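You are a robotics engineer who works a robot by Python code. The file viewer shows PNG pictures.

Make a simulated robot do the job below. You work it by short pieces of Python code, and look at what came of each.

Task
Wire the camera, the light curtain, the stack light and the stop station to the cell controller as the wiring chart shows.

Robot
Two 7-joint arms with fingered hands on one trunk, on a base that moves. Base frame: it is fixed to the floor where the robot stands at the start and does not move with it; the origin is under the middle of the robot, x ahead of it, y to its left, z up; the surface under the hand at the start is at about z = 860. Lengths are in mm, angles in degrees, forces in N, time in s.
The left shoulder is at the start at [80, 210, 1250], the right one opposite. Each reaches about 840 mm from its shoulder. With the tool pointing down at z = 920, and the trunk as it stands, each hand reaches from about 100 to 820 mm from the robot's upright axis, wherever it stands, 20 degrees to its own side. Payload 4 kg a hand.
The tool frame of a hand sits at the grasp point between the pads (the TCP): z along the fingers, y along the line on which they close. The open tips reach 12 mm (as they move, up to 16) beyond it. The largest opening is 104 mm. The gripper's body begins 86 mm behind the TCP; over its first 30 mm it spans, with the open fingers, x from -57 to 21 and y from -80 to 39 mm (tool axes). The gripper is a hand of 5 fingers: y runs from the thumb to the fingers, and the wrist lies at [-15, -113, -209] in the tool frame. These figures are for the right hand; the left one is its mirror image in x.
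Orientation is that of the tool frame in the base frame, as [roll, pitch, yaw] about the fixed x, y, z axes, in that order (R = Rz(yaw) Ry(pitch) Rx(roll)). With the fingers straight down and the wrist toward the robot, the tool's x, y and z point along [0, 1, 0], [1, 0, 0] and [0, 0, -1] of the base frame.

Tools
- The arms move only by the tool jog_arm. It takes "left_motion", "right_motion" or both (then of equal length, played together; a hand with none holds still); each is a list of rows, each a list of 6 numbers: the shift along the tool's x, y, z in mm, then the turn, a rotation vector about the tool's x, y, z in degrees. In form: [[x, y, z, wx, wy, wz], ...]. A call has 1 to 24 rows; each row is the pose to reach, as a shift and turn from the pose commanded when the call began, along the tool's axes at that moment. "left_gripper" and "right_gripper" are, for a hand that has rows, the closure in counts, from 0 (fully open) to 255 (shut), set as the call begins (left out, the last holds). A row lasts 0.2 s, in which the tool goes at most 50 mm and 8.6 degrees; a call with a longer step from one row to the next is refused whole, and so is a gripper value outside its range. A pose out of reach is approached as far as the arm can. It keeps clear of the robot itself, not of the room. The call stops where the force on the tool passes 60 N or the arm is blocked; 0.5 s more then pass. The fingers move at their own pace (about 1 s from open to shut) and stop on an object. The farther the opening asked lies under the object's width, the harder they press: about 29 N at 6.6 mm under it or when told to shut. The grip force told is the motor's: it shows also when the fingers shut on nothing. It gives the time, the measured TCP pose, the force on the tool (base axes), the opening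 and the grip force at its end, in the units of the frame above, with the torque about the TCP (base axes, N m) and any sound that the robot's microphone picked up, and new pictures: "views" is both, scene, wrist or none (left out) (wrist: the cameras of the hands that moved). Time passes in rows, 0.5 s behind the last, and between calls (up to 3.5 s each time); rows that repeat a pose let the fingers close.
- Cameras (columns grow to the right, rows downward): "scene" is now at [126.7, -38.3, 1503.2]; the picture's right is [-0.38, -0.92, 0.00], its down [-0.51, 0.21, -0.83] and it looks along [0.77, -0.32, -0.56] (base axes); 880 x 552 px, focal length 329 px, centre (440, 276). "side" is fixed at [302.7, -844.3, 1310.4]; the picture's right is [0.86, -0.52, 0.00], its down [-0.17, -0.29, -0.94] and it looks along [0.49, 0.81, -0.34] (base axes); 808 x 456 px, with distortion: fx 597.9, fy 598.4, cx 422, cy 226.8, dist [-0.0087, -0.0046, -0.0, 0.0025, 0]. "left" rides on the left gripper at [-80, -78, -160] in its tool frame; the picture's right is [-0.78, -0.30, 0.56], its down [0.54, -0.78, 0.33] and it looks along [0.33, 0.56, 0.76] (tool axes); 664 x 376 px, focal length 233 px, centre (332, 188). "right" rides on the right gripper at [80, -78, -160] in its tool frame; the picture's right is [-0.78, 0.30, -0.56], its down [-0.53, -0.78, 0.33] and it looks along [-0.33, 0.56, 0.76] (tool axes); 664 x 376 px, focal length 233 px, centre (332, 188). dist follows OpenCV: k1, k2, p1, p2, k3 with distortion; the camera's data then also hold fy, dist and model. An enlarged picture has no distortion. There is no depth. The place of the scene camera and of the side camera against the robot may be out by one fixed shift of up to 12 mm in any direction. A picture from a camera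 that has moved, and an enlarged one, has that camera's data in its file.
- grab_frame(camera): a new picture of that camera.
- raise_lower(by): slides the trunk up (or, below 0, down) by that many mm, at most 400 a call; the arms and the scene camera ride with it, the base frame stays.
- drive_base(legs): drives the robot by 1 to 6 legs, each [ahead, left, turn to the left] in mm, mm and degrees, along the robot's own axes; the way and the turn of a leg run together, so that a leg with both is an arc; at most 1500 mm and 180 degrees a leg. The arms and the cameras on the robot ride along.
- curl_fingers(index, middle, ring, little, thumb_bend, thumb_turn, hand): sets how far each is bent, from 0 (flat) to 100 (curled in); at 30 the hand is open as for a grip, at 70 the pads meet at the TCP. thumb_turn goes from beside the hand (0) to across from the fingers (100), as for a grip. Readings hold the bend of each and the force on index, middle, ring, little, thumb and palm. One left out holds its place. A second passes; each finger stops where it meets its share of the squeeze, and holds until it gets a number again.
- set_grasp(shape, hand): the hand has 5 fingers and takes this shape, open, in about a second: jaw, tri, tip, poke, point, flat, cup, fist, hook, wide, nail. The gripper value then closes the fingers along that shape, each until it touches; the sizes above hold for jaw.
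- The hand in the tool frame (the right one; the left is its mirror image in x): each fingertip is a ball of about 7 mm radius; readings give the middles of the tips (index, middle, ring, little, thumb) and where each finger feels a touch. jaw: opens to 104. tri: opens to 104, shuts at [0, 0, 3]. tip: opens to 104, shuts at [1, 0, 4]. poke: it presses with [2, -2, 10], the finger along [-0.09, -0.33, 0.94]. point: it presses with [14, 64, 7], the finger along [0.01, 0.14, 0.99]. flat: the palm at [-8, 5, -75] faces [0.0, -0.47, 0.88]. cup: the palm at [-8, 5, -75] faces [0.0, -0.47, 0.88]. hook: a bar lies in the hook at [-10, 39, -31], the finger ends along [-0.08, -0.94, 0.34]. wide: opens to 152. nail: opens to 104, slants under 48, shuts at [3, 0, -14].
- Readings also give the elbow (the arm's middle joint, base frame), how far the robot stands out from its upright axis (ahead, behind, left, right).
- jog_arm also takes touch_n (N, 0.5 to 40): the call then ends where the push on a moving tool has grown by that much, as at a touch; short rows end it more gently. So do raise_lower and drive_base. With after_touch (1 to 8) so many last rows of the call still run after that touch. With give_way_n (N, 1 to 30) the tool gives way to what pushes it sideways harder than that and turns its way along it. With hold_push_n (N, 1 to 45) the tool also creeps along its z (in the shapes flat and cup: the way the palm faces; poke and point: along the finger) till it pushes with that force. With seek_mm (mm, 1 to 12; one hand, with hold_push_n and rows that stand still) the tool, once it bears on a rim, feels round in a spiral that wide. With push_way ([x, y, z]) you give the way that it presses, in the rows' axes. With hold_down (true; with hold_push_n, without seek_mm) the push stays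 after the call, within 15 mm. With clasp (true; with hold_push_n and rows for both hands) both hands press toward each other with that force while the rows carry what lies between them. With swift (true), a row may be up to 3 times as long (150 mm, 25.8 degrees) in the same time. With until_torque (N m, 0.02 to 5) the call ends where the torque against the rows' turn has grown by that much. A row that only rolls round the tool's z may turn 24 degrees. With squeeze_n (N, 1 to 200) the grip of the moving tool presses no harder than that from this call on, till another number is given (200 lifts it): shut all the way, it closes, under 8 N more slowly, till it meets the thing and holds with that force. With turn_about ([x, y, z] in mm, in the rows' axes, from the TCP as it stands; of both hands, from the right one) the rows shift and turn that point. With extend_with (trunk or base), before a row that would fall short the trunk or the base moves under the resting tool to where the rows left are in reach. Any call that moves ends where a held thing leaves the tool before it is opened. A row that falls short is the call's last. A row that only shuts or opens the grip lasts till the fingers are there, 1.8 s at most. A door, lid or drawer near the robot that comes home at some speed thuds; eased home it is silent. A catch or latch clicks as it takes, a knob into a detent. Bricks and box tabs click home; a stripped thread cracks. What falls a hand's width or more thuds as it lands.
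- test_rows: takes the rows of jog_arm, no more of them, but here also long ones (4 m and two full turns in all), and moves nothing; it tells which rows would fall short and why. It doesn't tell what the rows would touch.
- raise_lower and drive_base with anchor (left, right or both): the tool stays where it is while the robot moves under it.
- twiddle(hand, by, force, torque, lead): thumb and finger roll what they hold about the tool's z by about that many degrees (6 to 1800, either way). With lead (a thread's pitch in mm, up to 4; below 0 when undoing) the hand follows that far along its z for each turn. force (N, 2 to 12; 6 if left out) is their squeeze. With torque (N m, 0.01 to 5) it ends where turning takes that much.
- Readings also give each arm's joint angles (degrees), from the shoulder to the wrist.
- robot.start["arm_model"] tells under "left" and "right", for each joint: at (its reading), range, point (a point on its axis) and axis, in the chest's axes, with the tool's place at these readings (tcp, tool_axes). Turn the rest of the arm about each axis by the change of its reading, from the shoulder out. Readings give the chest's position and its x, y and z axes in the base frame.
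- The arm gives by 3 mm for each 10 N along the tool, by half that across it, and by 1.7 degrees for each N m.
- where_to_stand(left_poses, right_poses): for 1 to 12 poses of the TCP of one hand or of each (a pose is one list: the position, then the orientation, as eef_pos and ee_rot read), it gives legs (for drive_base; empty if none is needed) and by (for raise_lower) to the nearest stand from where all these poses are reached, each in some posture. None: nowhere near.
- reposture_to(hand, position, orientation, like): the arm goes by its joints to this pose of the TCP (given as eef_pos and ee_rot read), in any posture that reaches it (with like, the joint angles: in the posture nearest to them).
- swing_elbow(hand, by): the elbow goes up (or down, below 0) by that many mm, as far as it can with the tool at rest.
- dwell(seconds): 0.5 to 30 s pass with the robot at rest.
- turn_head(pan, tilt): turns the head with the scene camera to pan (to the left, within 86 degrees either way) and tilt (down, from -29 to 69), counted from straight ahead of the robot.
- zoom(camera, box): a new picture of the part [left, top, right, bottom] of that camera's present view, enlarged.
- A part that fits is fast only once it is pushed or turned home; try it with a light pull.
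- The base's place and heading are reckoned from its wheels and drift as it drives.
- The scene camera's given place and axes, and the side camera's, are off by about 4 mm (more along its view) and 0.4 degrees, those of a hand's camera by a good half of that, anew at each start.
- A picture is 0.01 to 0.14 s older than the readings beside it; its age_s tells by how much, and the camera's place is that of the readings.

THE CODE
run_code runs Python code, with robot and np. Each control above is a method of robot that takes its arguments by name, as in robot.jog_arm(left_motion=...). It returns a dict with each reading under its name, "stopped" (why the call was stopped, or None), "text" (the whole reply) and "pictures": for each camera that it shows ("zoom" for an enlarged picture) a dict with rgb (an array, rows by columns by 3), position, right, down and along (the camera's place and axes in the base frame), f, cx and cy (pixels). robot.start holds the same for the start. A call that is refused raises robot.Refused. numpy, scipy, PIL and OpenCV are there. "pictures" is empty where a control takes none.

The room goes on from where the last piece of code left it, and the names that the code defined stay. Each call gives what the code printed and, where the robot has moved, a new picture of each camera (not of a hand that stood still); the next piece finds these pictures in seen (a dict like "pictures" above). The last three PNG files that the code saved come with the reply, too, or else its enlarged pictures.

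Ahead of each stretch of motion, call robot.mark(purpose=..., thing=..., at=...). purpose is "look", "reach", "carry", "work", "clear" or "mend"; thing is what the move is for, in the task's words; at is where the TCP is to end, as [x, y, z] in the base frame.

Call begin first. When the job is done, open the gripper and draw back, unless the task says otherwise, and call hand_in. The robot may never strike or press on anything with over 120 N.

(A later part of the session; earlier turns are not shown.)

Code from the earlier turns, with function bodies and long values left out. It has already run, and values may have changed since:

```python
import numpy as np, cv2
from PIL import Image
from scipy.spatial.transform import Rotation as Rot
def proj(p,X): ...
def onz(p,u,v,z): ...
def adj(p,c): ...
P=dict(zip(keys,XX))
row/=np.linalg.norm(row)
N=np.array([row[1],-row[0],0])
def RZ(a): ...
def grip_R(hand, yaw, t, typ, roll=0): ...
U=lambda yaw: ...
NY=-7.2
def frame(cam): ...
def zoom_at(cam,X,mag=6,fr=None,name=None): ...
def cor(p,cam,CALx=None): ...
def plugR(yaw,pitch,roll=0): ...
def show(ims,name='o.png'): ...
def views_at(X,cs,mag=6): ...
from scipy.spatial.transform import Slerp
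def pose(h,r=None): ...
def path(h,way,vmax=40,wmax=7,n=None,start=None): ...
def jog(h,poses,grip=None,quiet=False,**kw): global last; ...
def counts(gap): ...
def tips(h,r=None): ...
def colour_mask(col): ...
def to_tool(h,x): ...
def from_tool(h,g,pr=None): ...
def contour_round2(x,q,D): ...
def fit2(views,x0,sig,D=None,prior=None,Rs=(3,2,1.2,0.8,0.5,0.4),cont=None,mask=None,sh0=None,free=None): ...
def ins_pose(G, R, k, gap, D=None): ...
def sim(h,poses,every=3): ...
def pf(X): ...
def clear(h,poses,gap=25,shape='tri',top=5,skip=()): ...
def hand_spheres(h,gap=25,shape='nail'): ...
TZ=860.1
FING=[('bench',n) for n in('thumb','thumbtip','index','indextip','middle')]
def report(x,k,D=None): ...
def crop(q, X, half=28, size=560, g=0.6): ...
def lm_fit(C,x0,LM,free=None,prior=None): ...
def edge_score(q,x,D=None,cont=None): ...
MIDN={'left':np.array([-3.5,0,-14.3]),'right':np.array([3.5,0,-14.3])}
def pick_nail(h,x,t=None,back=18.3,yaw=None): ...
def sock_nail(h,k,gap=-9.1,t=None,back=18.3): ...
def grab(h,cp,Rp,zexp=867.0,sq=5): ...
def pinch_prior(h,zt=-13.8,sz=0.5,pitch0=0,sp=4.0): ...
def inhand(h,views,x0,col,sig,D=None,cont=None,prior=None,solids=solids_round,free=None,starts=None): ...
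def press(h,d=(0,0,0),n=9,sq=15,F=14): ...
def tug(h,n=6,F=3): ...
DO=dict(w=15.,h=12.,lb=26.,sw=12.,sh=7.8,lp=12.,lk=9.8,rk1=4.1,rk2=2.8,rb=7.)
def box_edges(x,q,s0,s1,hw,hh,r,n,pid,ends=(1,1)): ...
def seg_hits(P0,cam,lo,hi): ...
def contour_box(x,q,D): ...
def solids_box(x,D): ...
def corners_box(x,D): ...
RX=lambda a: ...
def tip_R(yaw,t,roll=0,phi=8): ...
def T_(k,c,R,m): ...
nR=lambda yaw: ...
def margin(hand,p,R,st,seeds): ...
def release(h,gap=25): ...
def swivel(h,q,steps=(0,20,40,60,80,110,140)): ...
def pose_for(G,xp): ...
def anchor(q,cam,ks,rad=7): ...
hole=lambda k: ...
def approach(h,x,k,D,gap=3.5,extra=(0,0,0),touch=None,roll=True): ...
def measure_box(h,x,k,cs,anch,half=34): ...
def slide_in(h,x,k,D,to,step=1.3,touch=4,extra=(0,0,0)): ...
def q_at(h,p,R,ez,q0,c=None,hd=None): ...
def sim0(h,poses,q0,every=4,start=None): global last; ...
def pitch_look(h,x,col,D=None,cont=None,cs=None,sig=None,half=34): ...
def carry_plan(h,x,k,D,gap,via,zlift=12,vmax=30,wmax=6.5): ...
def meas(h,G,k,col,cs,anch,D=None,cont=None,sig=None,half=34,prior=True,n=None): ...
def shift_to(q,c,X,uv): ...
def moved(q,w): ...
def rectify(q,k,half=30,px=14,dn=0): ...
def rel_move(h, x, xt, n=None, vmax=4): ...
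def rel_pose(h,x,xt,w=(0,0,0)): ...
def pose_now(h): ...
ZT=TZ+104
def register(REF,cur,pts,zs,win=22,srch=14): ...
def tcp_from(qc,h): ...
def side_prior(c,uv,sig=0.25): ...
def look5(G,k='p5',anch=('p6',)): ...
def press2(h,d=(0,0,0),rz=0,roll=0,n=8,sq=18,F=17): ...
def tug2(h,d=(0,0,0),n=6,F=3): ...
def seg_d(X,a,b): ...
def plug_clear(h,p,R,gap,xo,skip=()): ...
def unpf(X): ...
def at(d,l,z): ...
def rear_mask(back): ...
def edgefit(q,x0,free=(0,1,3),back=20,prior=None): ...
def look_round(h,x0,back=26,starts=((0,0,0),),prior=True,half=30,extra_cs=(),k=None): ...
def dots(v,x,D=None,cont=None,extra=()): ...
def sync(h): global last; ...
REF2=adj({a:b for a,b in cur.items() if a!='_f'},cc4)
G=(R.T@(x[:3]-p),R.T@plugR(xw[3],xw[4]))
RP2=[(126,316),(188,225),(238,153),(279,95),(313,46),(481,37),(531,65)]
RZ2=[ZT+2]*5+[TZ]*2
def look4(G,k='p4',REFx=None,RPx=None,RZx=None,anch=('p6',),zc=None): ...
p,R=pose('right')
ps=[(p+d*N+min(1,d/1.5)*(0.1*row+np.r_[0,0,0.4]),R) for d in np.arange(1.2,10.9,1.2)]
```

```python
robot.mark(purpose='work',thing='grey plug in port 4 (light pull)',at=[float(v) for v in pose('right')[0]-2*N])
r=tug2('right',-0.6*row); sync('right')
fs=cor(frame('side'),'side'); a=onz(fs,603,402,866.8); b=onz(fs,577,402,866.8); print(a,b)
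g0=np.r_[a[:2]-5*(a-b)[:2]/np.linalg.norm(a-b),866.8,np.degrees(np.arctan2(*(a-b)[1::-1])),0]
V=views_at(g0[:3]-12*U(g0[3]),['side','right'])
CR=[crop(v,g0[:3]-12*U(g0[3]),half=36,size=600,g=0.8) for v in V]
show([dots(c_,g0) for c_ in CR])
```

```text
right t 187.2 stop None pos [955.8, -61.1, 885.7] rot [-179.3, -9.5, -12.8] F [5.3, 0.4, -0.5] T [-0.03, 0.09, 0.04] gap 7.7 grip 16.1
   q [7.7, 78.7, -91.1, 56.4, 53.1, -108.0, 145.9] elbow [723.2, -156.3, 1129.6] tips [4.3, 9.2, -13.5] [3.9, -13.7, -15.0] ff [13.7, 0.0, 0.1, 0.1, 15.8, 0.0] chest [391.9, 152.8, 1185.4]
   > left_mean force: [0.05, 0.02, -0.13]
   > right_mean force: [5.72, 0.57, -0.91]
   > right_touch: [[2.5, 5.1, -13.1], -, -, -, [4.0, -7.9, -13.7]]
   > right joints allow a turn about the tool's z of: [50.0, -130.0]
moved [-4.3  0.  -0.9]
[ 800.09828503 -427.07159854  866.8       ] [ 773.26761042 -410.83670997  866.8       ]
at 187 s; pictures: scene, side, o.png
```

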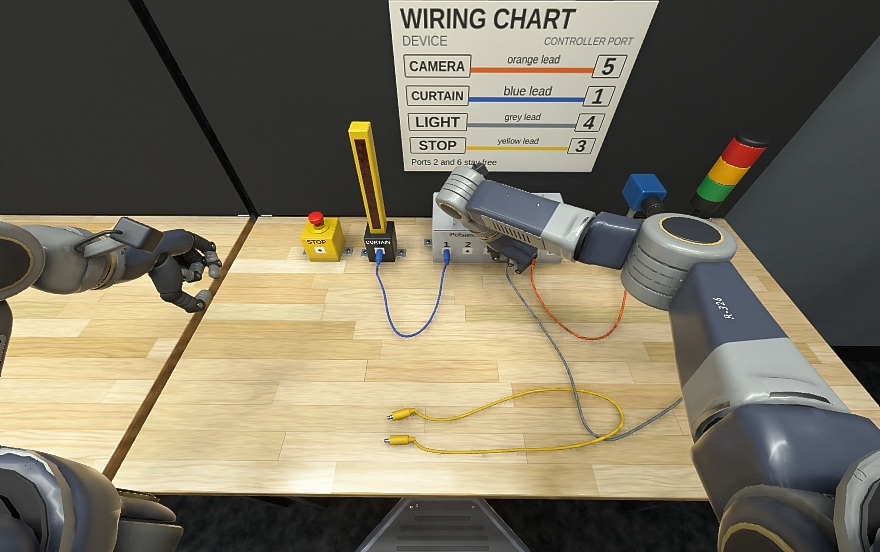

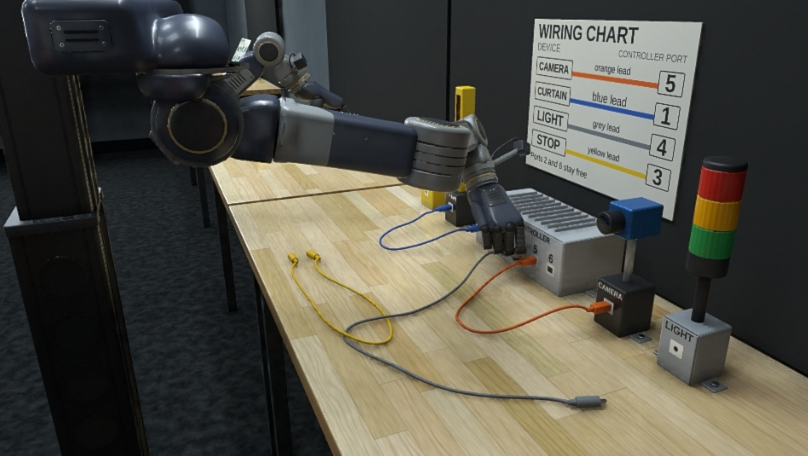

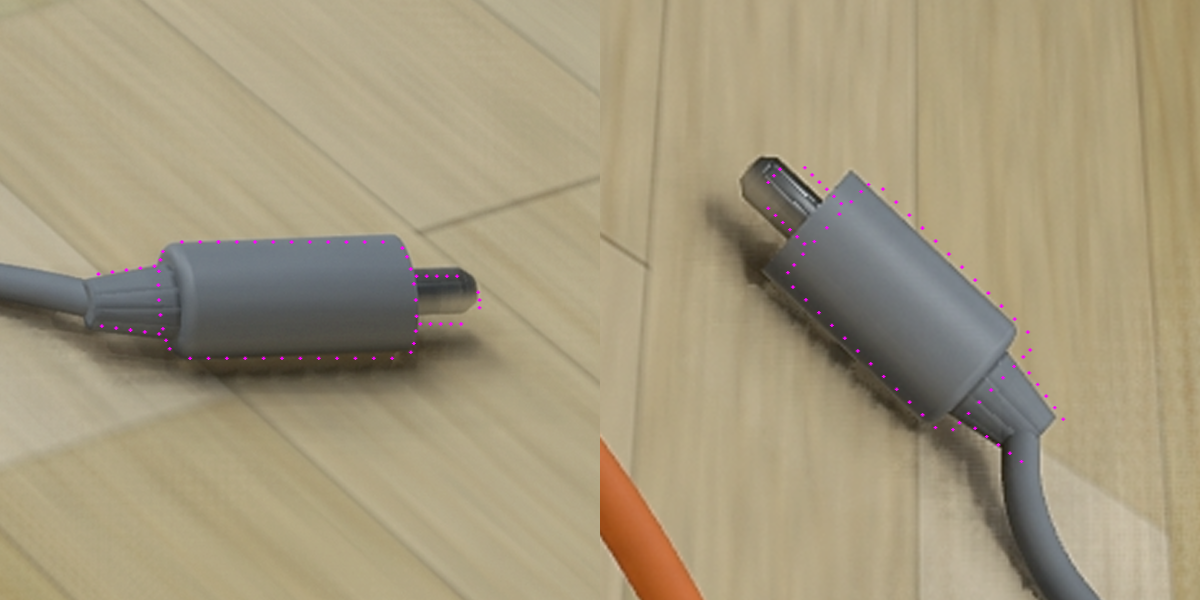

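```python
x0=lm_fit([CR[0]],g0,[(0,9.1,477,290),(0,0,408,293),(0,-27.7,170,299)],free=(0,1,3)); gB=edgefit(V[0],x0,back=36)
pp,Rp,cp=pick_nail('right',gB)
p,R=pose('right'); sl=Slerp([0,1],Rot.from_matrix([R,Rp]))
rel=[(p+1.0*N,R)]*2+[(p+[0,0,5]+0.5*N,R),(p+[0,0,14]-4*N,R),(p+[0,0,25]-14*N,R)]
way=[(at(-75,-70,922),RZ(8)@sl(0.0).as_matrix()),(at(-150,-220,922),RZ(14)@sl(0.3).as_matrix()),(at(-160,-370,908),sl(0.85).as_matrix()),(pp+[0,0,20],Rp)]
ps=path('right',way,vmax=38,wmax=6,start=rel[-1]); print(len(ps)); clear('right',ps+[(pp,Rp)],25,'nail',skip=FING,top=4)
Rl=grip_R('right',NY,10,'I',55); pl=P['light']-18.3*N-Rl@MIDN['right']
sl2=Slerp([0,1],Rot.from_matrix([Rp,Rl])); m0=cp
wm=[(cp+[0,0,12],0),(at(-138,-420,897),0.35),(at(-112,-414,901),0.85),(P['light']-(18.3+9.1+34)*N,1),(P['light']-18.3*N,1)]
way2=[(m_-sl2(f).as_matrix()@MIDN['right'],sl2(f).as_matrix()) for m_,f in wm]
ps2=path('right',way2,vmax=22,wmax=7,start=(pp,Rp)); print(len(ps2)); clear('right',ps2[3:],14,'nail',top=7)
sim('right',rel+ps+[(pp,Rp)]+ps2,4)
```

```text
lm res px [ 1.  2. -5.  0.  4. -1.]
[ 796.8 -423.4  866.8  -27.9    0. ] sd [ 0.08  0.07 33.33  0.26 33.33] score 4.1
14
clear: [(23.6, 0, 'ctrl', 'thumb'), (28.5, 0, 'ctrl', 'thumbtip'), (30.3, 0, 'ctrl', 'index'), (30.9, 11, 'camhead', 'camera')]
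14
clear: [(7.7, 10, 'light', 'thumb'), (9.1, 10, 'light', 'index'), (10.9, 10, 'light', 'thumbtip'), (11.0, 7, 'bench', 'index'), (11.3, 10, 'light', 'indextip'), (14.9, 7, 'bench', 'middle'), (16.8, 10, 'bench', 'ring')]
0 [   7.   78.  -91.   54.   53. -107.  145.] err 0.0 elbow [ 724. -154. 1127.] wrist [ 934.   58. 1089.]
4 [   9.   80.  -90.   61.   54. -111.  147.] err 0.0 elbow [ 722. -166. 1136.] wrist [ 919.   60. 1114.]
8 [  30.   80.  -93.   93.   53. -115.  148.] err 0.0 elbow [ 667. -259. 1136.] wrist [ 817.    1. 1127.]
12 [  58.   83.  -98.  106.   50. -107.  140.] err 0.0 elbow [ 550. -343. 1150.] wrist [ 761. -131. 1126.]
16 [  69.   81. -100.   88.   48.  -98.  134.] err 0.0 elbow [ 499. -357. 1144.] wrist [ 782. -268. 1096.]
20 [  68.   78. -102.   81.   45.  -93.  133.] err 0.0 elbow [ 502. -354. 1128.] wrist [ 788. -290. 1060.]
24 [ 76.  79. -91.  76.  63. -85. 110.] err 0.0 elbow [ 463. -359. 1130.] wrist [ 763. -370. 1118.]
28 [ 70.  76. -79.  51.  85. -86.  79.] err 0.0 elbow [ 490. -351. 1108.] wrist [ 765. -473. 1112.]
32 [ 41.  82. -73.   2.  92. -87.  54.] err 16.5 elbow [ 629. -296. 1139.] wrist [ 852. -495. 1106.]
33 [ 38.  83. -73.   2.  92. -87.  53.] err 37.5 elbow [ 638. -289. 1142.] wrist [ 868. -481. 1112.]
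at 187 s; pictures: none, as the robot has not moved
```

```python
def clear2(h,poses,gap=14,top=5):
    nm,C,r=hand_spheres(h,gap,'nail'); r=r.copy()
    for i,n_ in enumerate(nm):
        if n_=='camera': r[i]=24
        if n_=='wrist': r[i]=56
    lc=(P['cam']-P['p3'])@row; ll=(P['light']-P['p3'])@row; best={}
    for j,(p,R) in enumerate(poses):
        X=pf(p+C@R.T); box=lambda lo,hi:np.linalg.norm(np.maximum(0,np.maximum(np.array(lo)-X,X-np.array(hi))),axis=1)
        rad=np.hypot(X[:,1]-lc,X[:,2]-172); rt=np.hypot(X[:,0]-30,X[:,1]-ll)
        D={'head':box([0,lc-23,147],[60,lc+23,197]),'lens':np.hypot(np.maximum(0,rad-15),np.maximum(0,np.maximum(-22-X[:,0],X[:,0]-3))),
           'tower':np.hypot(np.maximum(0,rt-26),np.maximum(0,np.maximum(130-X[:,2],X[:,2]-290))),'lbox':box([0,ll-30,0],[60,ll+30,76])}
        for k,d in D.items():
            for i in range(len(nm)):
                v=round(float(d[i]-r[i]),1)
                if (k,nm[i]) not in best or v<best[(k,nm[i])][0]: best[(k,nm[i])]=(v,j)
    print('clear2:',sorted([v+k for k,v in best.items() if not(k[0]=='lbox' and k[1].startswith(('thumb','index')))])[:top])
for t in (10,14,18):
    for roll in (3,5,7):
        Rl=grip_R('right',NY-2,t,'I',roll); print(t,roll,end=' '); clear2('right',[(P['light']-(16+g)*N-Rl@MIDN['right'],Rl) for g in range(0,100,10)],top=4)
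pp,Rp,cp=pick_nail('right',gB,t=14); print(plug_clear('right',pp,Rp,24,gB),plug_clear('right',*pick_nail('right',gB,t=10)[:2],24,gB))
```

```text
10 3 clear2: [(11.3, 0, 'lens', 'wrist'), (11.6, 0, 'head', 'camera'), (16.0, 0, 'lens', 'flange'), (16.1, 0, 'tower', 'palm')]
10 5 clear2: [(16.0, 0, 'tower', 'palm'), (16.2, 0, 'lens', 'wrist'), (18.2, 0, 'head', 'camera'), (19.1, 1, 'tower', 'camera')]
10 7 clear2: [(12.9, 1, 'tower', 'camera'), (16.0, 0, 'tower', 'palm'), (19.9, 0, 'tower', 'thumb'), (20.9, 0, 'lbox', 'middle')]
14 3 clear2: [(13.0, 0, 'head', 'camera'), (17.5, 0, 'lens', 'wrist'), (20.5, 0, 'head', 'bracket'), (21.2, 0, 'lens', 'flange')]
14 5 clear2: [(19.3, 0, 'tower', 'camera'), (19.6, 0, 'head', 'camera'), (21.6, 0, 'lbox', 'middle'), (21.7, 0, 'lens', 'wrist')]
14 7 clear2: [(13.0, 0, 'tower', 'camera'), (21.7, 0, 'lbox', 'middle'), (22.1, 0, 'tower', 'palm'), (25.2, 0, 'tower', 'thumb')]
18 3 clear2: [(14.1, 0, 'head', 'camera'), (22.3, 0, 'lbox', 'middle'), (24.1, 0, 'head', 'bracket'), (24.8, 0, 'lens', 'wrist')]
18 5 clear2: [(20.7, 0, 'head', 'camera'), (20.9, 0, 'tower', 'camera'), (22.3, 0, 'lbox', 'middle'), (28.1, 0, 'tower', 'palm')]
18 7 clear2: [(14.8, 0, 'tower', 'camera'), (22.4, 0, 'lbox', 'middle'), (27.4, 0, 'head', 'camera'), (28.1, 0, 'tower', 'palm')]
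[('middle', -2.4), ('thumbtip', 4.8), ('indextip', 5.3)] [('middle', -2.3), ('thumbtip', 4.8), ('indextip', 5.3)]
at 187 s; pictures: none, as the robot has not moved
```

```python
p,R=pose('right'); sl=Slerp([0,1],Rot.from_matrix([R,Rp]))
robot.mark(purpose='clear',thing='grey plug in port 4',at=[float(v) for v in rel[-1][0]])
jog('right',rel,grip=counts(19),quiet=True)
way=[(at(-75,-70,922),RZ(8)@sl(0.0).as_matrix()),(at(-150,-220,922),RZ(14)@sl(0.3).as_matrix()),(at(-160,-370,908),sl(0.85).as_matrix()),(pp+[0,0,20],Rp)]
ps=path('right',way,vmax=38,wmax=6); clear2('right',ps,25,top=3)
robot.mark(purpose='reach',thing='second grey plug',at=[float(v) for v in pp])
jog('right',ps,grip=counts(25)); sync('right')
V=views_at(gB[:3]-12*U(gB[3]),['right','scene']); 
best=None
for a in(-2,0,2,4):
    for b in(-2,0,2):
        xi=gB.copy(); xi[:3]+=a*U(gB[3])+b*U(gB[3]+90)
        mk=lambda q_,pts,ids:((pts-xi[:3])@U(gB[3])>-16)*1.0
        xx=fit2([V[0]],xi,[0.02],free=[0,1,3],Rs=(1.2,0.8,0.5,0.35),mask=mk)[0]; s=edge_score(V[0],xx,None,None)
        if best is None or s>best[0]: best=(s,xx)
gB1=best[1]; print(np.round(gB1,1),best[0])
Vs5=views_at(P['p5']+22*row-10*N,['scene'])[0]
show([dots(crop(V[0],gB1[:3]-12*U(gB1[3]),half=30,size=600,g=0.7),gB1),crop(Vs5,P['p5']+22*row-10*N,half=42,size=600,g=0.9)['rgb']])
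```

```text
clear2: [(57.8, 12, 'lens', 'camera'), (67.1, 12, 'head', 'camera'), (74.0, 13, 'tower', 'camera')]
right t 192.0 stop None pos [782.3, -416.8, 870.6] rot [-179.5, -14.0, -27.7] F [0.2, -0.3, -0.3] T [0.04, -0.02, 0.01] gap 25.6 grip 0.0
   q [68.4, 86.9, -109.8, 85.5, 52.4, -86.7, 141.1] elbow [501.3, -363.4, 1176.8] tips [2.0, 19.0, -14.4] [2.1, -21.2, -14.8] ff [0.1, 0.0, 0.1, 0.0, 0.0, 0.0] chest [390.4, 150.7, 1182.6]
   > right joints allow a turn about the tool's z of: [70.0, -300.0]
[ 798.8 -424.6  866.8  -27.6    0. ] 3.2837677001953125
at 192 s; pictures: scene, right, side, o.png
```

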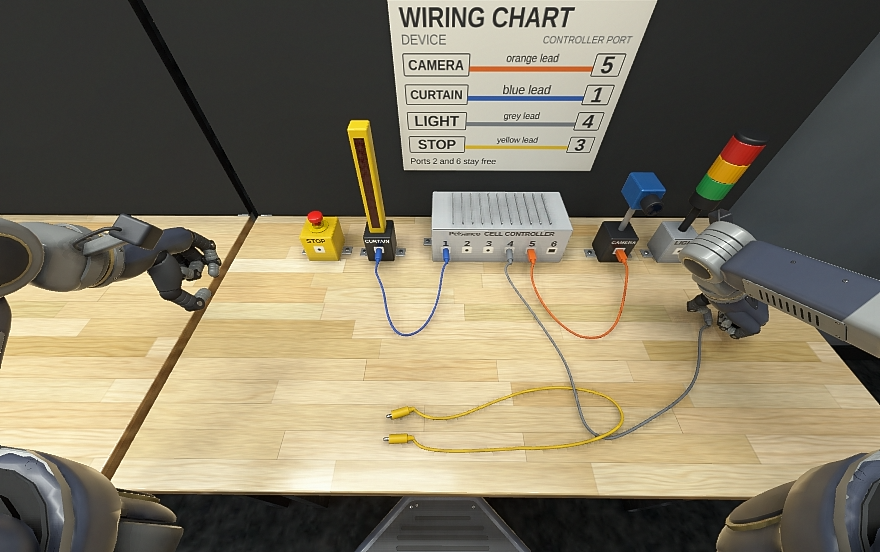

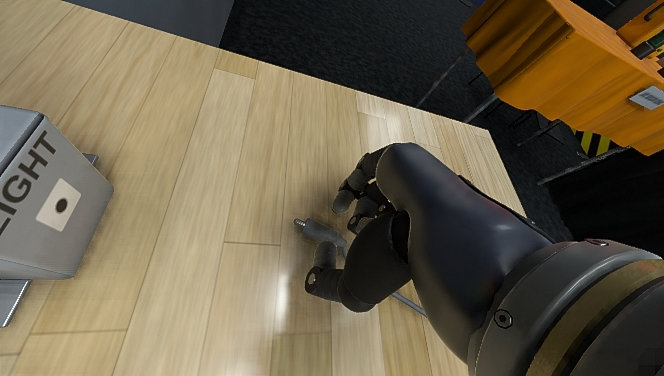

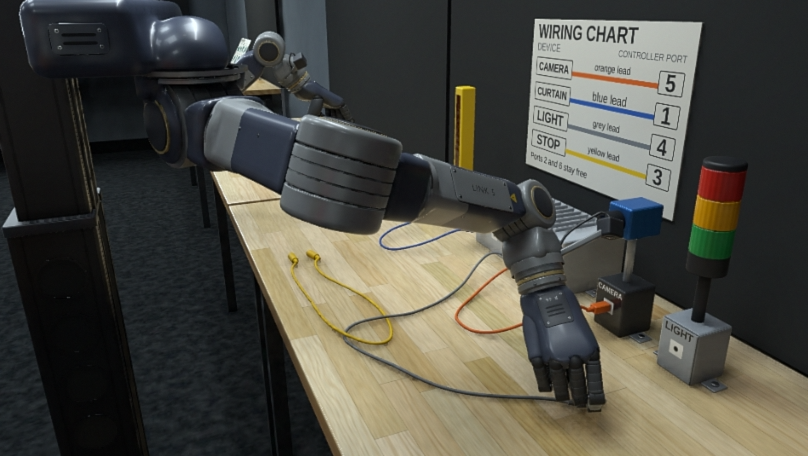

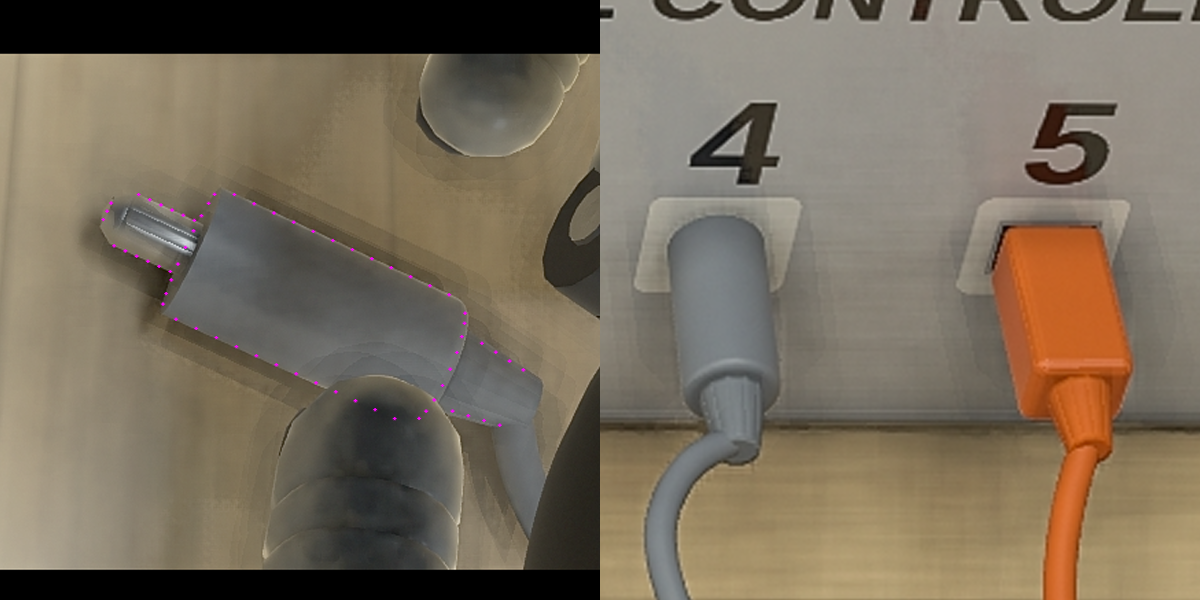

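```python
def seat(k,col,cs=('scene','side'),anch=('p6','p3','p2'),half=26,d0=(0,-1.5)):
    box=col=='orange'; D=DO if box else None; cont=contour_box if box else None
    V=views_at(P[k]-12*N,list(cs)); Va=[anchor(v,c_,list(anch)) for v,c_ in zip(V,cs)]; best=None
    for d in d0:
        xi=np.r_[P[k]+d*N,NY,0,0][:6 if box else 5]
        pr=lambda x:[((x[:3]+4*plugR(*x[3:])[:,0]-P[k])@row)/0.3,((x[:3]+4*plugR(*x[3:])[:,0]-P[k])[2])/0.3]
        mk=lambda q_,pts,ids:((pts-P[k])@N<-0.5)*colour_mask(col)(q_,pts,ids)
        x,Vs,sh,sd=fit2(Va,xi,[0.1]*len(cs),D=D,cont=cont,mask=mk,prior=pr,Rs=(1.2,0.8,0.5,0.35)); s=sum(edge_score(v,x,D,cont) for v in Vs)
        if best is None or s>best[0]: best=(s,x,Vs,sd)
    s,x,Vs,sd=best; print(k,col,'gap %.2f'%(-(x[:3]-P[k])@N),'yaw %.1f pitch %.1f'%(x[3]-NY,x[4]),'score %.1f'%s,'sd',np.round(sd[:3],2))
    return [dots(crop(v,P[k]-14*N,half=half,size=520,g=0.8),x,D=D,cont=cont) for v in Vs],x
i1,x5s=seat('p5','orange'); i2,_=seat('cam','orange',cs=('scene','side'),anch=('p6','light')); i3,_=seat('p4','grey',cs=('scene',)); i4,_=seat('p1','blue',cs=('scene',),anch=('p2','p3'))
Image.fromarray(np.vstack([np.hstack(i1+i3),np.hstack(i2+i4)])).save('o.png')
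```

```text
anchor scene ['p6', 'p3', 'p2'] [ 0.13 -0.19 -0.2   0.    0.01 -0.03] [-0.   0.   0.   0.   0.1 -0. ]
anchor side [] [0. 0. 0. 0. 0. 0.] []
p5 orange gap 1.03 yaw -0.5 pitch -0.7 score 5.8 sd [0.44 0.2  0.3 ]
anchor scene ['p6'] [-0.05 -0.05 -0.02 -0.01  0.01 -0.02] [0. 0.]
anchor side ['light'] [ 0.03 -0.05  0.   -0.01 -0.01 -0.02] [0. 0.]
cam orange gap 0.25 yaw -0.1 pitch -1.4 score 9.0 sd [0.13 0.11 0.12]
anchor scene ['p6', 'p3', 'p2'] [ 0.13 -0.19 -0.2   0.    0.01 -0.03] [-0.   0.   0.   0.   0.1 -0. ]
p4 grey gap -1.40 yaw -1.7 pitch 4.7 score 2.8 sd [1.96 0.41 0.38]
anchor scene ['p2', 'p3'] [ 0.01 -0.1  -0.07 -0.01  0.01 -0.02] [ 0.  -0.  -0.1  0. ]
p1 blue gap -0.82 yaw 3.2 pitch 2.4 score 5.1 sd [1.   0.16 0.33]
at 192 s; pictures: o.png
```

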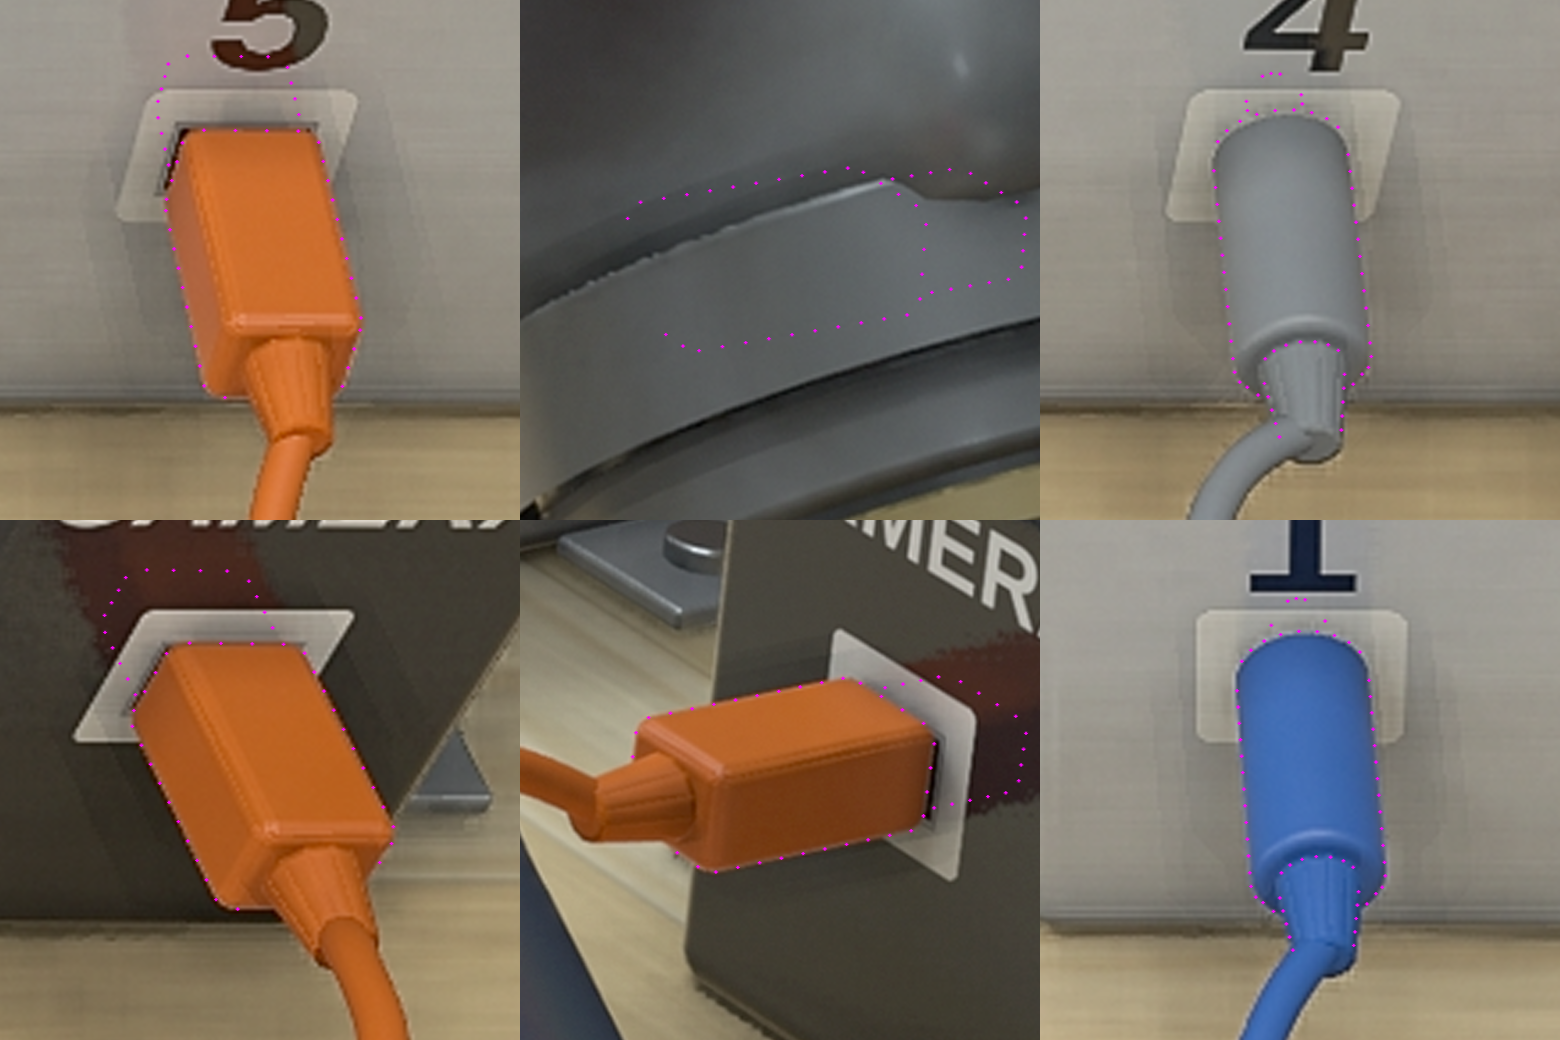

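```python
pp,Rp,cp=pick_nail('right',gB1,t=14,back=18.6,yaw=gB1[3]-1)
robot.mark(purpose='reach',thing='second grey plug',at=[float(v) for v in pp])
grab('right',cp,Rp,sq=5); sync('right')
x,V=look_round('right',gB1,starts=[(a,b,c) for a in(-1.5,1.5) for b in(-1,1.5) for c in(-3,3)])
```

```text
right t 194.4 stop stopped in row 10 (right hand): the force on the tool changed by as much as was asked; the commanded pose now lies on the row's line, as far along as the tool got pos [782.9, -416.1, 854.0] rot [179.9, -14.1, -28.6] F [-0.2, 0.1, -0.4] T [0.02, 0.02, 0.04] gap 25.7 grip 0.1
   q [67.2, 84.5, -110.9, 83.6, 50.5, -86.5, 142.8] elbow [508.8, -362.0, 1158.5] tips [2.0, 19.0, -14.4] [2.1, -21.2, -14.8] ff [0.1, 0.1, 0.0, 0.1, 0.0, 0.0] chest [390.5, 150.7, 1182.6]
   > right joints allow a turn about the tool's z of: [70.0, -320.0]
   > stopped in row 10 (right hand): the force on the tool changed by as much as was asked; the commanded pose now lies on the row's line, as far along as the tool got
tips [[ 772.4 -432.   868.5]
 [ 791.7 -396.7  868.8]]
right t 196.9 stop None pos [785.3, -417.3, 853.2] rot [179.9, -14.2, -28.6] F [0.1, 0.4, 3.2] T [-0.01, 0.01, -0.01] gap 8.6 grip 5.2
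   q [66.9, 84.3, -110.9, 83.2, 50.4, -86.4, 142.8] elbow [506.6, -359.2, 1163.5] tips [4.3, 9.4, -14.2] [2.5, -14.1, -15.5] ff [6.1, 0.0, 0.1, 0.0, 6.6, 0.1] chest [390.2, 151.1, 1182.7]
   > left_mean force: [0.05, 0.0, -0.39]
   > right_mean force: [-0.05, 0.29, 3.3]
   > right_touch: [[2.6, 6.0, -13.9], -, -, -, [1.6, -8.3, -14.1]]
   > right joints allow a turn about the tool's z of: [70.0, -320.0]
fit [ 800.1 -422.9  867.3  -27.4   -0.1] score 2.9 sd [0.24 0.39 0.92 1.1  2.12]
tips in plug frame [[-16.3, -11.1, 0.0], [-17.9, 12.4, 0.8]]
at 197 s; pictures: scene, right, side, o.png
```

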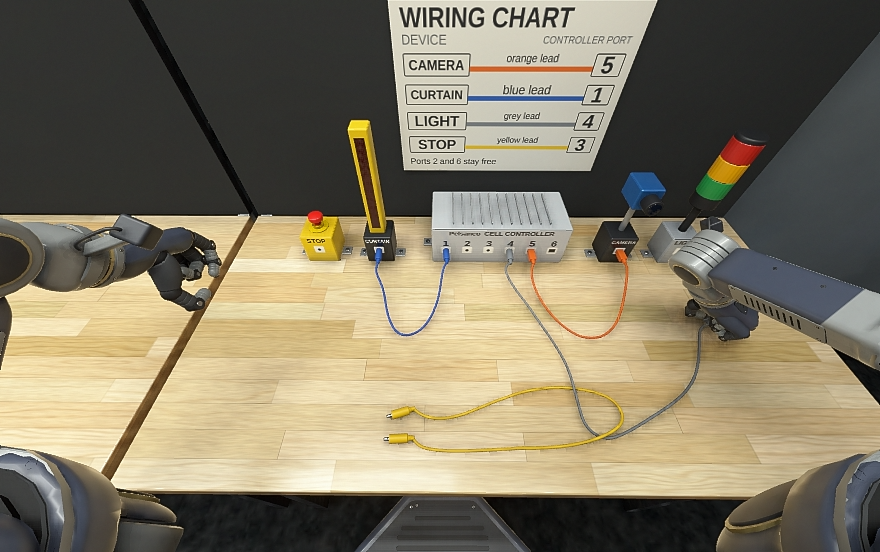

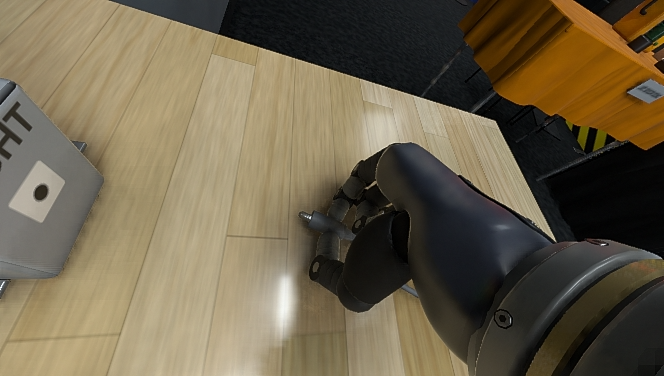

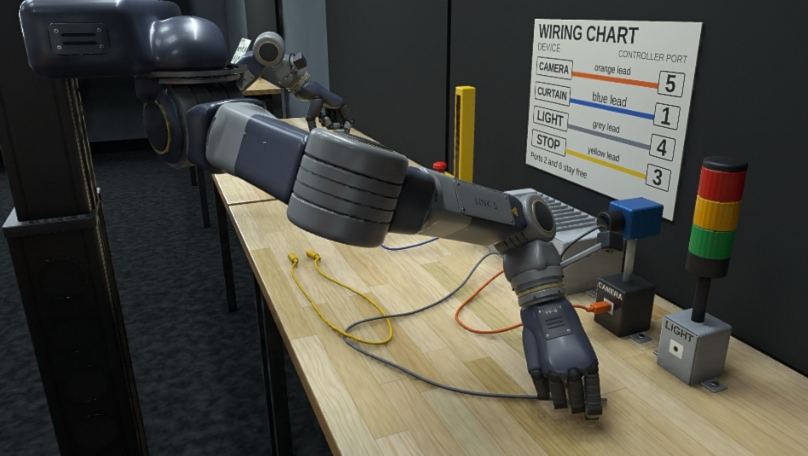

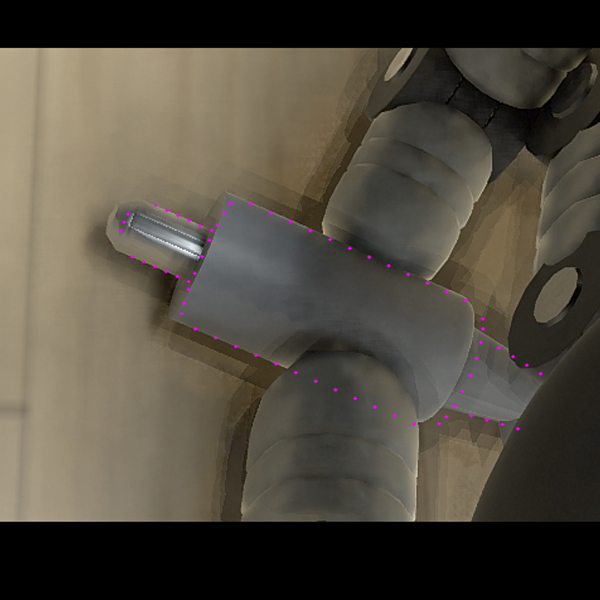

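```python
xg=x.copy(); xg[:3]+=1.3*U(x[3]); G=to_tool('right',xg)
p,R=pose('right'); Re=Rot.from_rotvec(np.radians(5)*N).as_matrix()@RZ(NY-xg[3])@R
pe=ins_pose(G,Re,'light',26); sl=Slerp([0,1],Rot.from_matrix([R,Re]))
ps=[(p+[0,0,3],R),(p+[0,0,10],R)]
ps+=path('right',[(pe-55*N-[0,0,8]-3*row,sl(0.55).as_matrix()),(pe-22*N,sl(0.97).as_matrix()),(pe,Re)],vmax=18,wmax=4,start=ps[-1])
pin=ins_pose(G,Re,'light',-9.1); print(len(ps)); clear2('right',ps+[(pin,Re)]); sim('right',ps+[(pin,Re)],4)
robot.mark(purpose='carry',thing='grey plug to the stack light',at=[float(v) for v in pin])
jog('right',ps,grip=255,squeeze_n=10); sync('right')
xg=from_tool('right',G)[:5]
x,V=look_round('right',xg,starts=[(a,0,c) for a in(-1.5,0,1.5) for c in(-3,3)],half=26); report(x,'light')
q6=cor(zoom_at('right',P['light']+[0,0,4],6),'right')
show([rectify(q6,'light',half=22,dn=d) for d in (0,2)],'a.png')
```

```text
11
clear2: [(18.4, 11, 'tower', 'camera'), (20.4, 11, 'head', 'camera'), (23.8, 11, 'lbox', 'middle'), (24.4, 11, 'tower', 'palm'), (24.9, 11, 'lens', 'wrist')]
0 [  66.   84. -111.   83.   51.  -87.  142.] err 0.0 elbow [ 510. -358. 1161.] wrist [ 781. -286. 1055.]
4 [  67.   87. -109.   82.   52.  -83.  135.] err 0.0 elbow [ 508. -359. 1172.] wrist [ 785. -293. 1075.]
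8 [  63.   87. -106.   74.   56.  -73.  119.] err 0.0 elbow [ 525. -355. 1176.] wrist [ 812. -314. 1094.]
11 [  54.   86. -104.   61.   58.  -72.  114.] err 0.0 elbow [ 568. -338. 1168.] wrist [ 859. -321. 1094.]
right t 200.0 stop None pos [874.1, -420.0, 885.2] rot [-175.3, -14.0, -9.8] F [0.4, -0.2, -0.3] T [0.05, 0.0, 0.0] gap 6.8 grip 9.7
   q [61.5, 87.2, -105.3, 72.0, 55.7, -73.2, 118.2] elbow [534.9, -352.1, 1172.5] tips [2.1, 9.4, -13.2] [1.5, -12.6, -15.5] ff [9.3, 0.0, 0.0, 0.1, 9.3, 0.0] chest [390.7, 150.6, 1182.5]
   > right_touch: [[2.8, 5.2, -12.9], -, -, -, [1.8, -8.2, -13.6]]
   > right joints allow a turn about the tool's z of: [70.0, -70.0]
fit [ 891.6 -421.5  896.1   -7.7   -6.2] score 2.8 sd [0.2  0.36 0.95 1.1  2.61]
tips in plug frame [[-18.4, -11.1, -1.7], [-19.5, 10.7, 2.0]]
tip vs light depth -27.3 left 1.2 up -5.1 | yaw -0.3 pitch -6.2
at 200 s; pictures: scene, right, side, o.png, a.png
```

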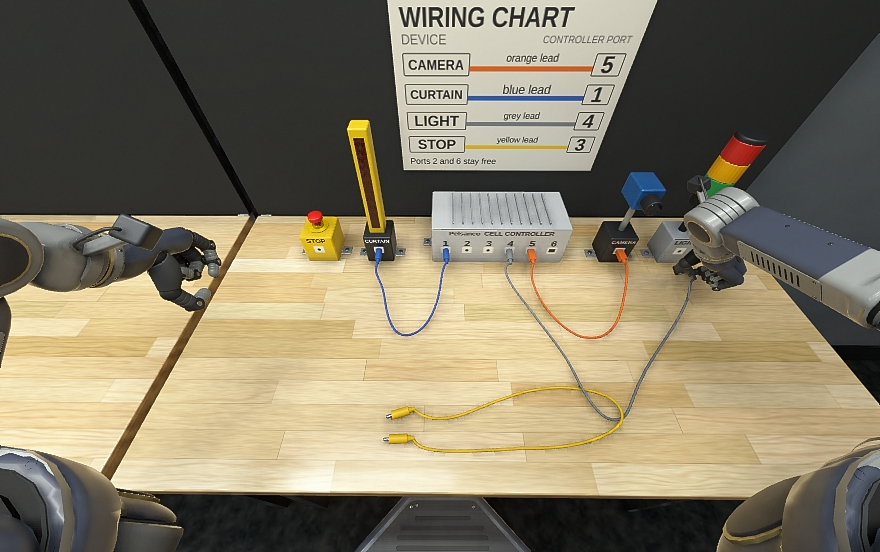

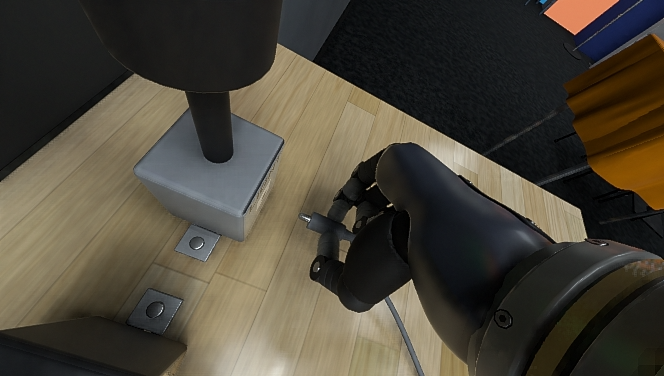

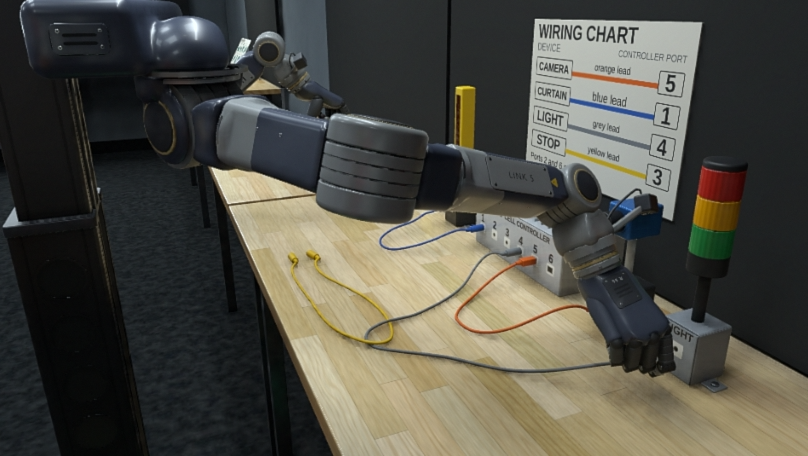

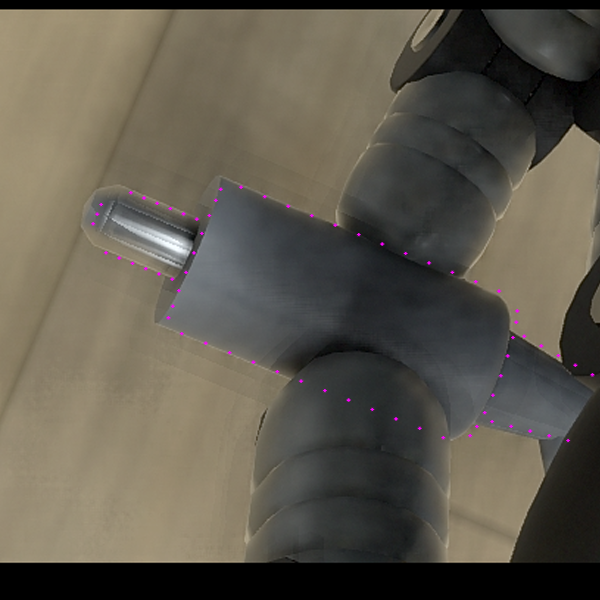

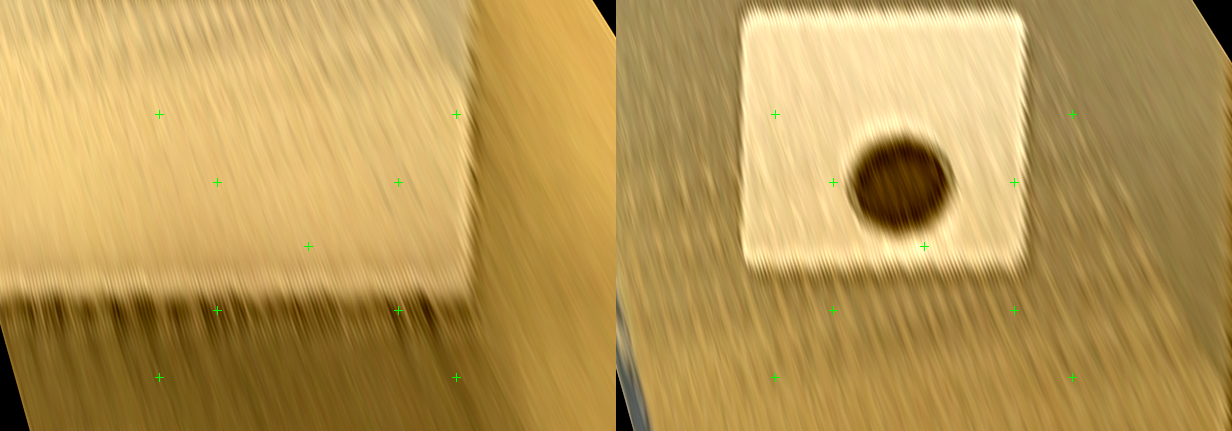

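```python
wl=-2.55*N
print(np.round(pose('right')[0],1),np.round(from_tool('right',G),1))
V=views_at(x[:3]-12*N,['right','scene','side'])
Vw=[moved(V[0],wl),anchor(V[1],'scene',['p6','p3']),anchor(V[2],'side',['light','p6'])]
xi=from_tool('right',G)[:5]; xi[:3]+=wl; report(xi,'light')
CR=[crop(v,xi[:3]-14*N,half=hf,size=640,g=0.55) for v,hf in zip(Vw,(26,34,34))]
show([dots(c_,xi,extra=[P['light']]) for c_ in CR])
```

```text
[ 874.6 -419.9  883.8] [ 892.6 -421.8  898.7   -7.5   -0.1    4.6]
anchor scene ['p6', 'p3'] [ 0.11 -0.17 -0.15  0.02  0.   -0.04] [-0.   0.   0.1 -0.1]
anchor side ['p6'] [ 0.03 -0.03 -0.   -0.   -0.   -0.02] [0. 0.]
tip vs light depth -28.8 left 1.1 up -1.5 | yaw -0.1 pitch -0.1 
at 200 s; pictures: o.png
```

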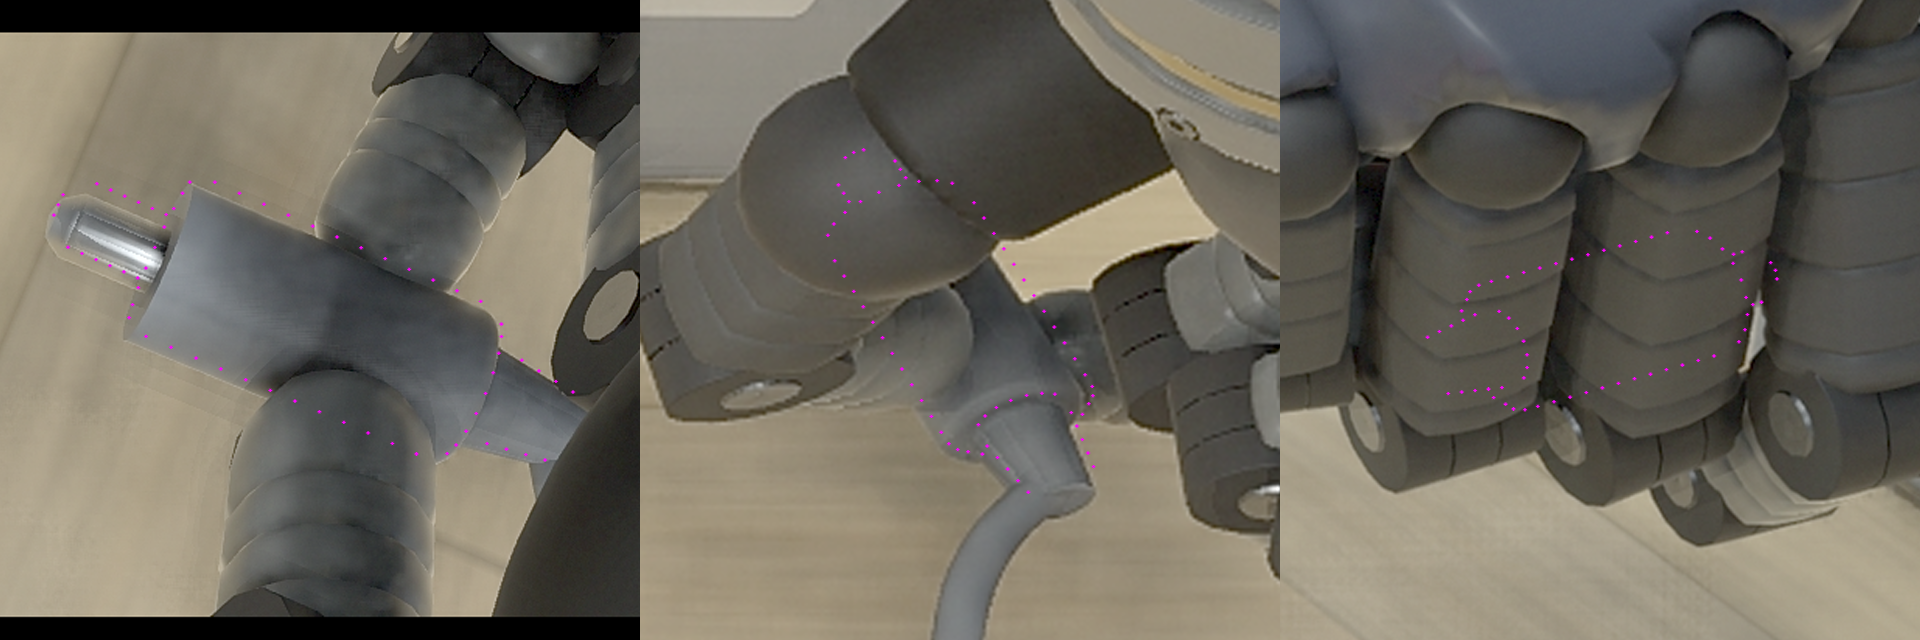

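```python
def cont_rim(x,q,D):
    pts,nr,ids=contour_round2(x,q,D); c=np.array(x[:3]); Rm=plugR(x[3],x[4]); a=Rm[:,0]; w=q['position']-c; front=(w@a)/np.linalg.norm(w)
    wp=w-(w@a)*a; e1=wp/np.linalg.norm(wp); e2=np.cross(a,e1); P2=[];N2=[];I2=[]
    for th in np.radians([-66,-54,-42,-32,32,42,54,66]):
        d=np.cos(th)*e1+np.sin(th)*e2; P2.append(c+D['rb']*d); N2.append(a); I2.append(1 if (front>0.03 and q.get('rim')) else -1)
    return np.vstack([pts,P2]),np.vstack([nr,N2]),np.r_[ids,I2]
def rims(v,x):
    im=dots(v,x); Rm=plugR(x[3],x[4])
    for th in np.radians(np.arange(0,360,12)):
        u=proj(v,x[:3]+6.7*(np.cos(th)*Rm[:,1]+np.sin(th)*Rm[:,2]))-0.5; cv2.circle(im,(int(round(u[0])),int(round(u[1]))),1,(0,255,255),-1)
    return im
def joint(h,Vw,xi,sig,masks,pitches=(-5,-2.5,0,2.5),w=(0,0,0)):
    out=[]
    for pt in pitches:
        x0=np.array(xi,float); c=x0[:3]-18*plugR(*x0[3:])[:,0]; x0[4]=pt; x0[:3]=c+18*plugR(*x0[3:])[:,0]
        x,Vs,sh,sd=fit2(Vw,x0,sig,Rs=(0.9,0.6,0.4,0.3,0.3),mask=masks,prior=lambda x:[(x[4]-pt)/0.05])
        s=[edge_score(v,x,None,None) for v in Vs]; print(np.round(x,1),np.round(s,2),np.round(sh,2).tolist()); out.append((x,Vs))
    return out
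tp=tips('right')[[0,4]]+wl
def masks(q_,pts,ids):
    a=(pts-xi[:3])@N
    if abs(q_['position'][2]-1500)<80: return (a<-21)*1.0
    uv=proj(q_,pts); sc=q_['f']/((xi[:3]-q_['position'])@q_['along']); ok=a>-34
    for t_ in tp: ok&=np.linalg.norm(uv-proj(q_,t_),axis=1)>9.5*sc
    return ok*1.0
xi2=xi.copy(); xi2[:3]+=0.8*row+0.2*N
out=joint('right',Vw[:2],xi2,[0.05,0.4],masks)
ims=[rims(crop(Vs[0],x_[:3]+1*N,half=11,size=400,g=0.5),x_) for x_,Vs in out]
ims2=[dots(crop(Vs[1],x_[:3]-28*N,half=15,size=400,g=0.5),x_) for x_,Vs in out]
Image.fromarray(np.vstack([np.hstack(ims),np.hstack(ims2)])).save('o.png')
```

```text
[ 889.3 -421.3  895.9   -7.9   -5. ] [3.31 1.87] [[0.0, -0.0], [-0.17, 0.11]]
[ 889.8 -421.   896.9   -6.7   -2.5] [3.18 1.99] [[0.0, 0.0], [-0.02, -0.08]]
[ 889.9 -420.7  897.6   -5.8   -0. ] [3.16 2.19] [[-0.0, 0.0], [0.16, 0.02]]
[ 890.  -420.5  898.6   -5.1    2.5] [3.17 1.95] [[-0.01, 0.01], [0.38, -0.07]]
at 200 s; pictures: o.png
```

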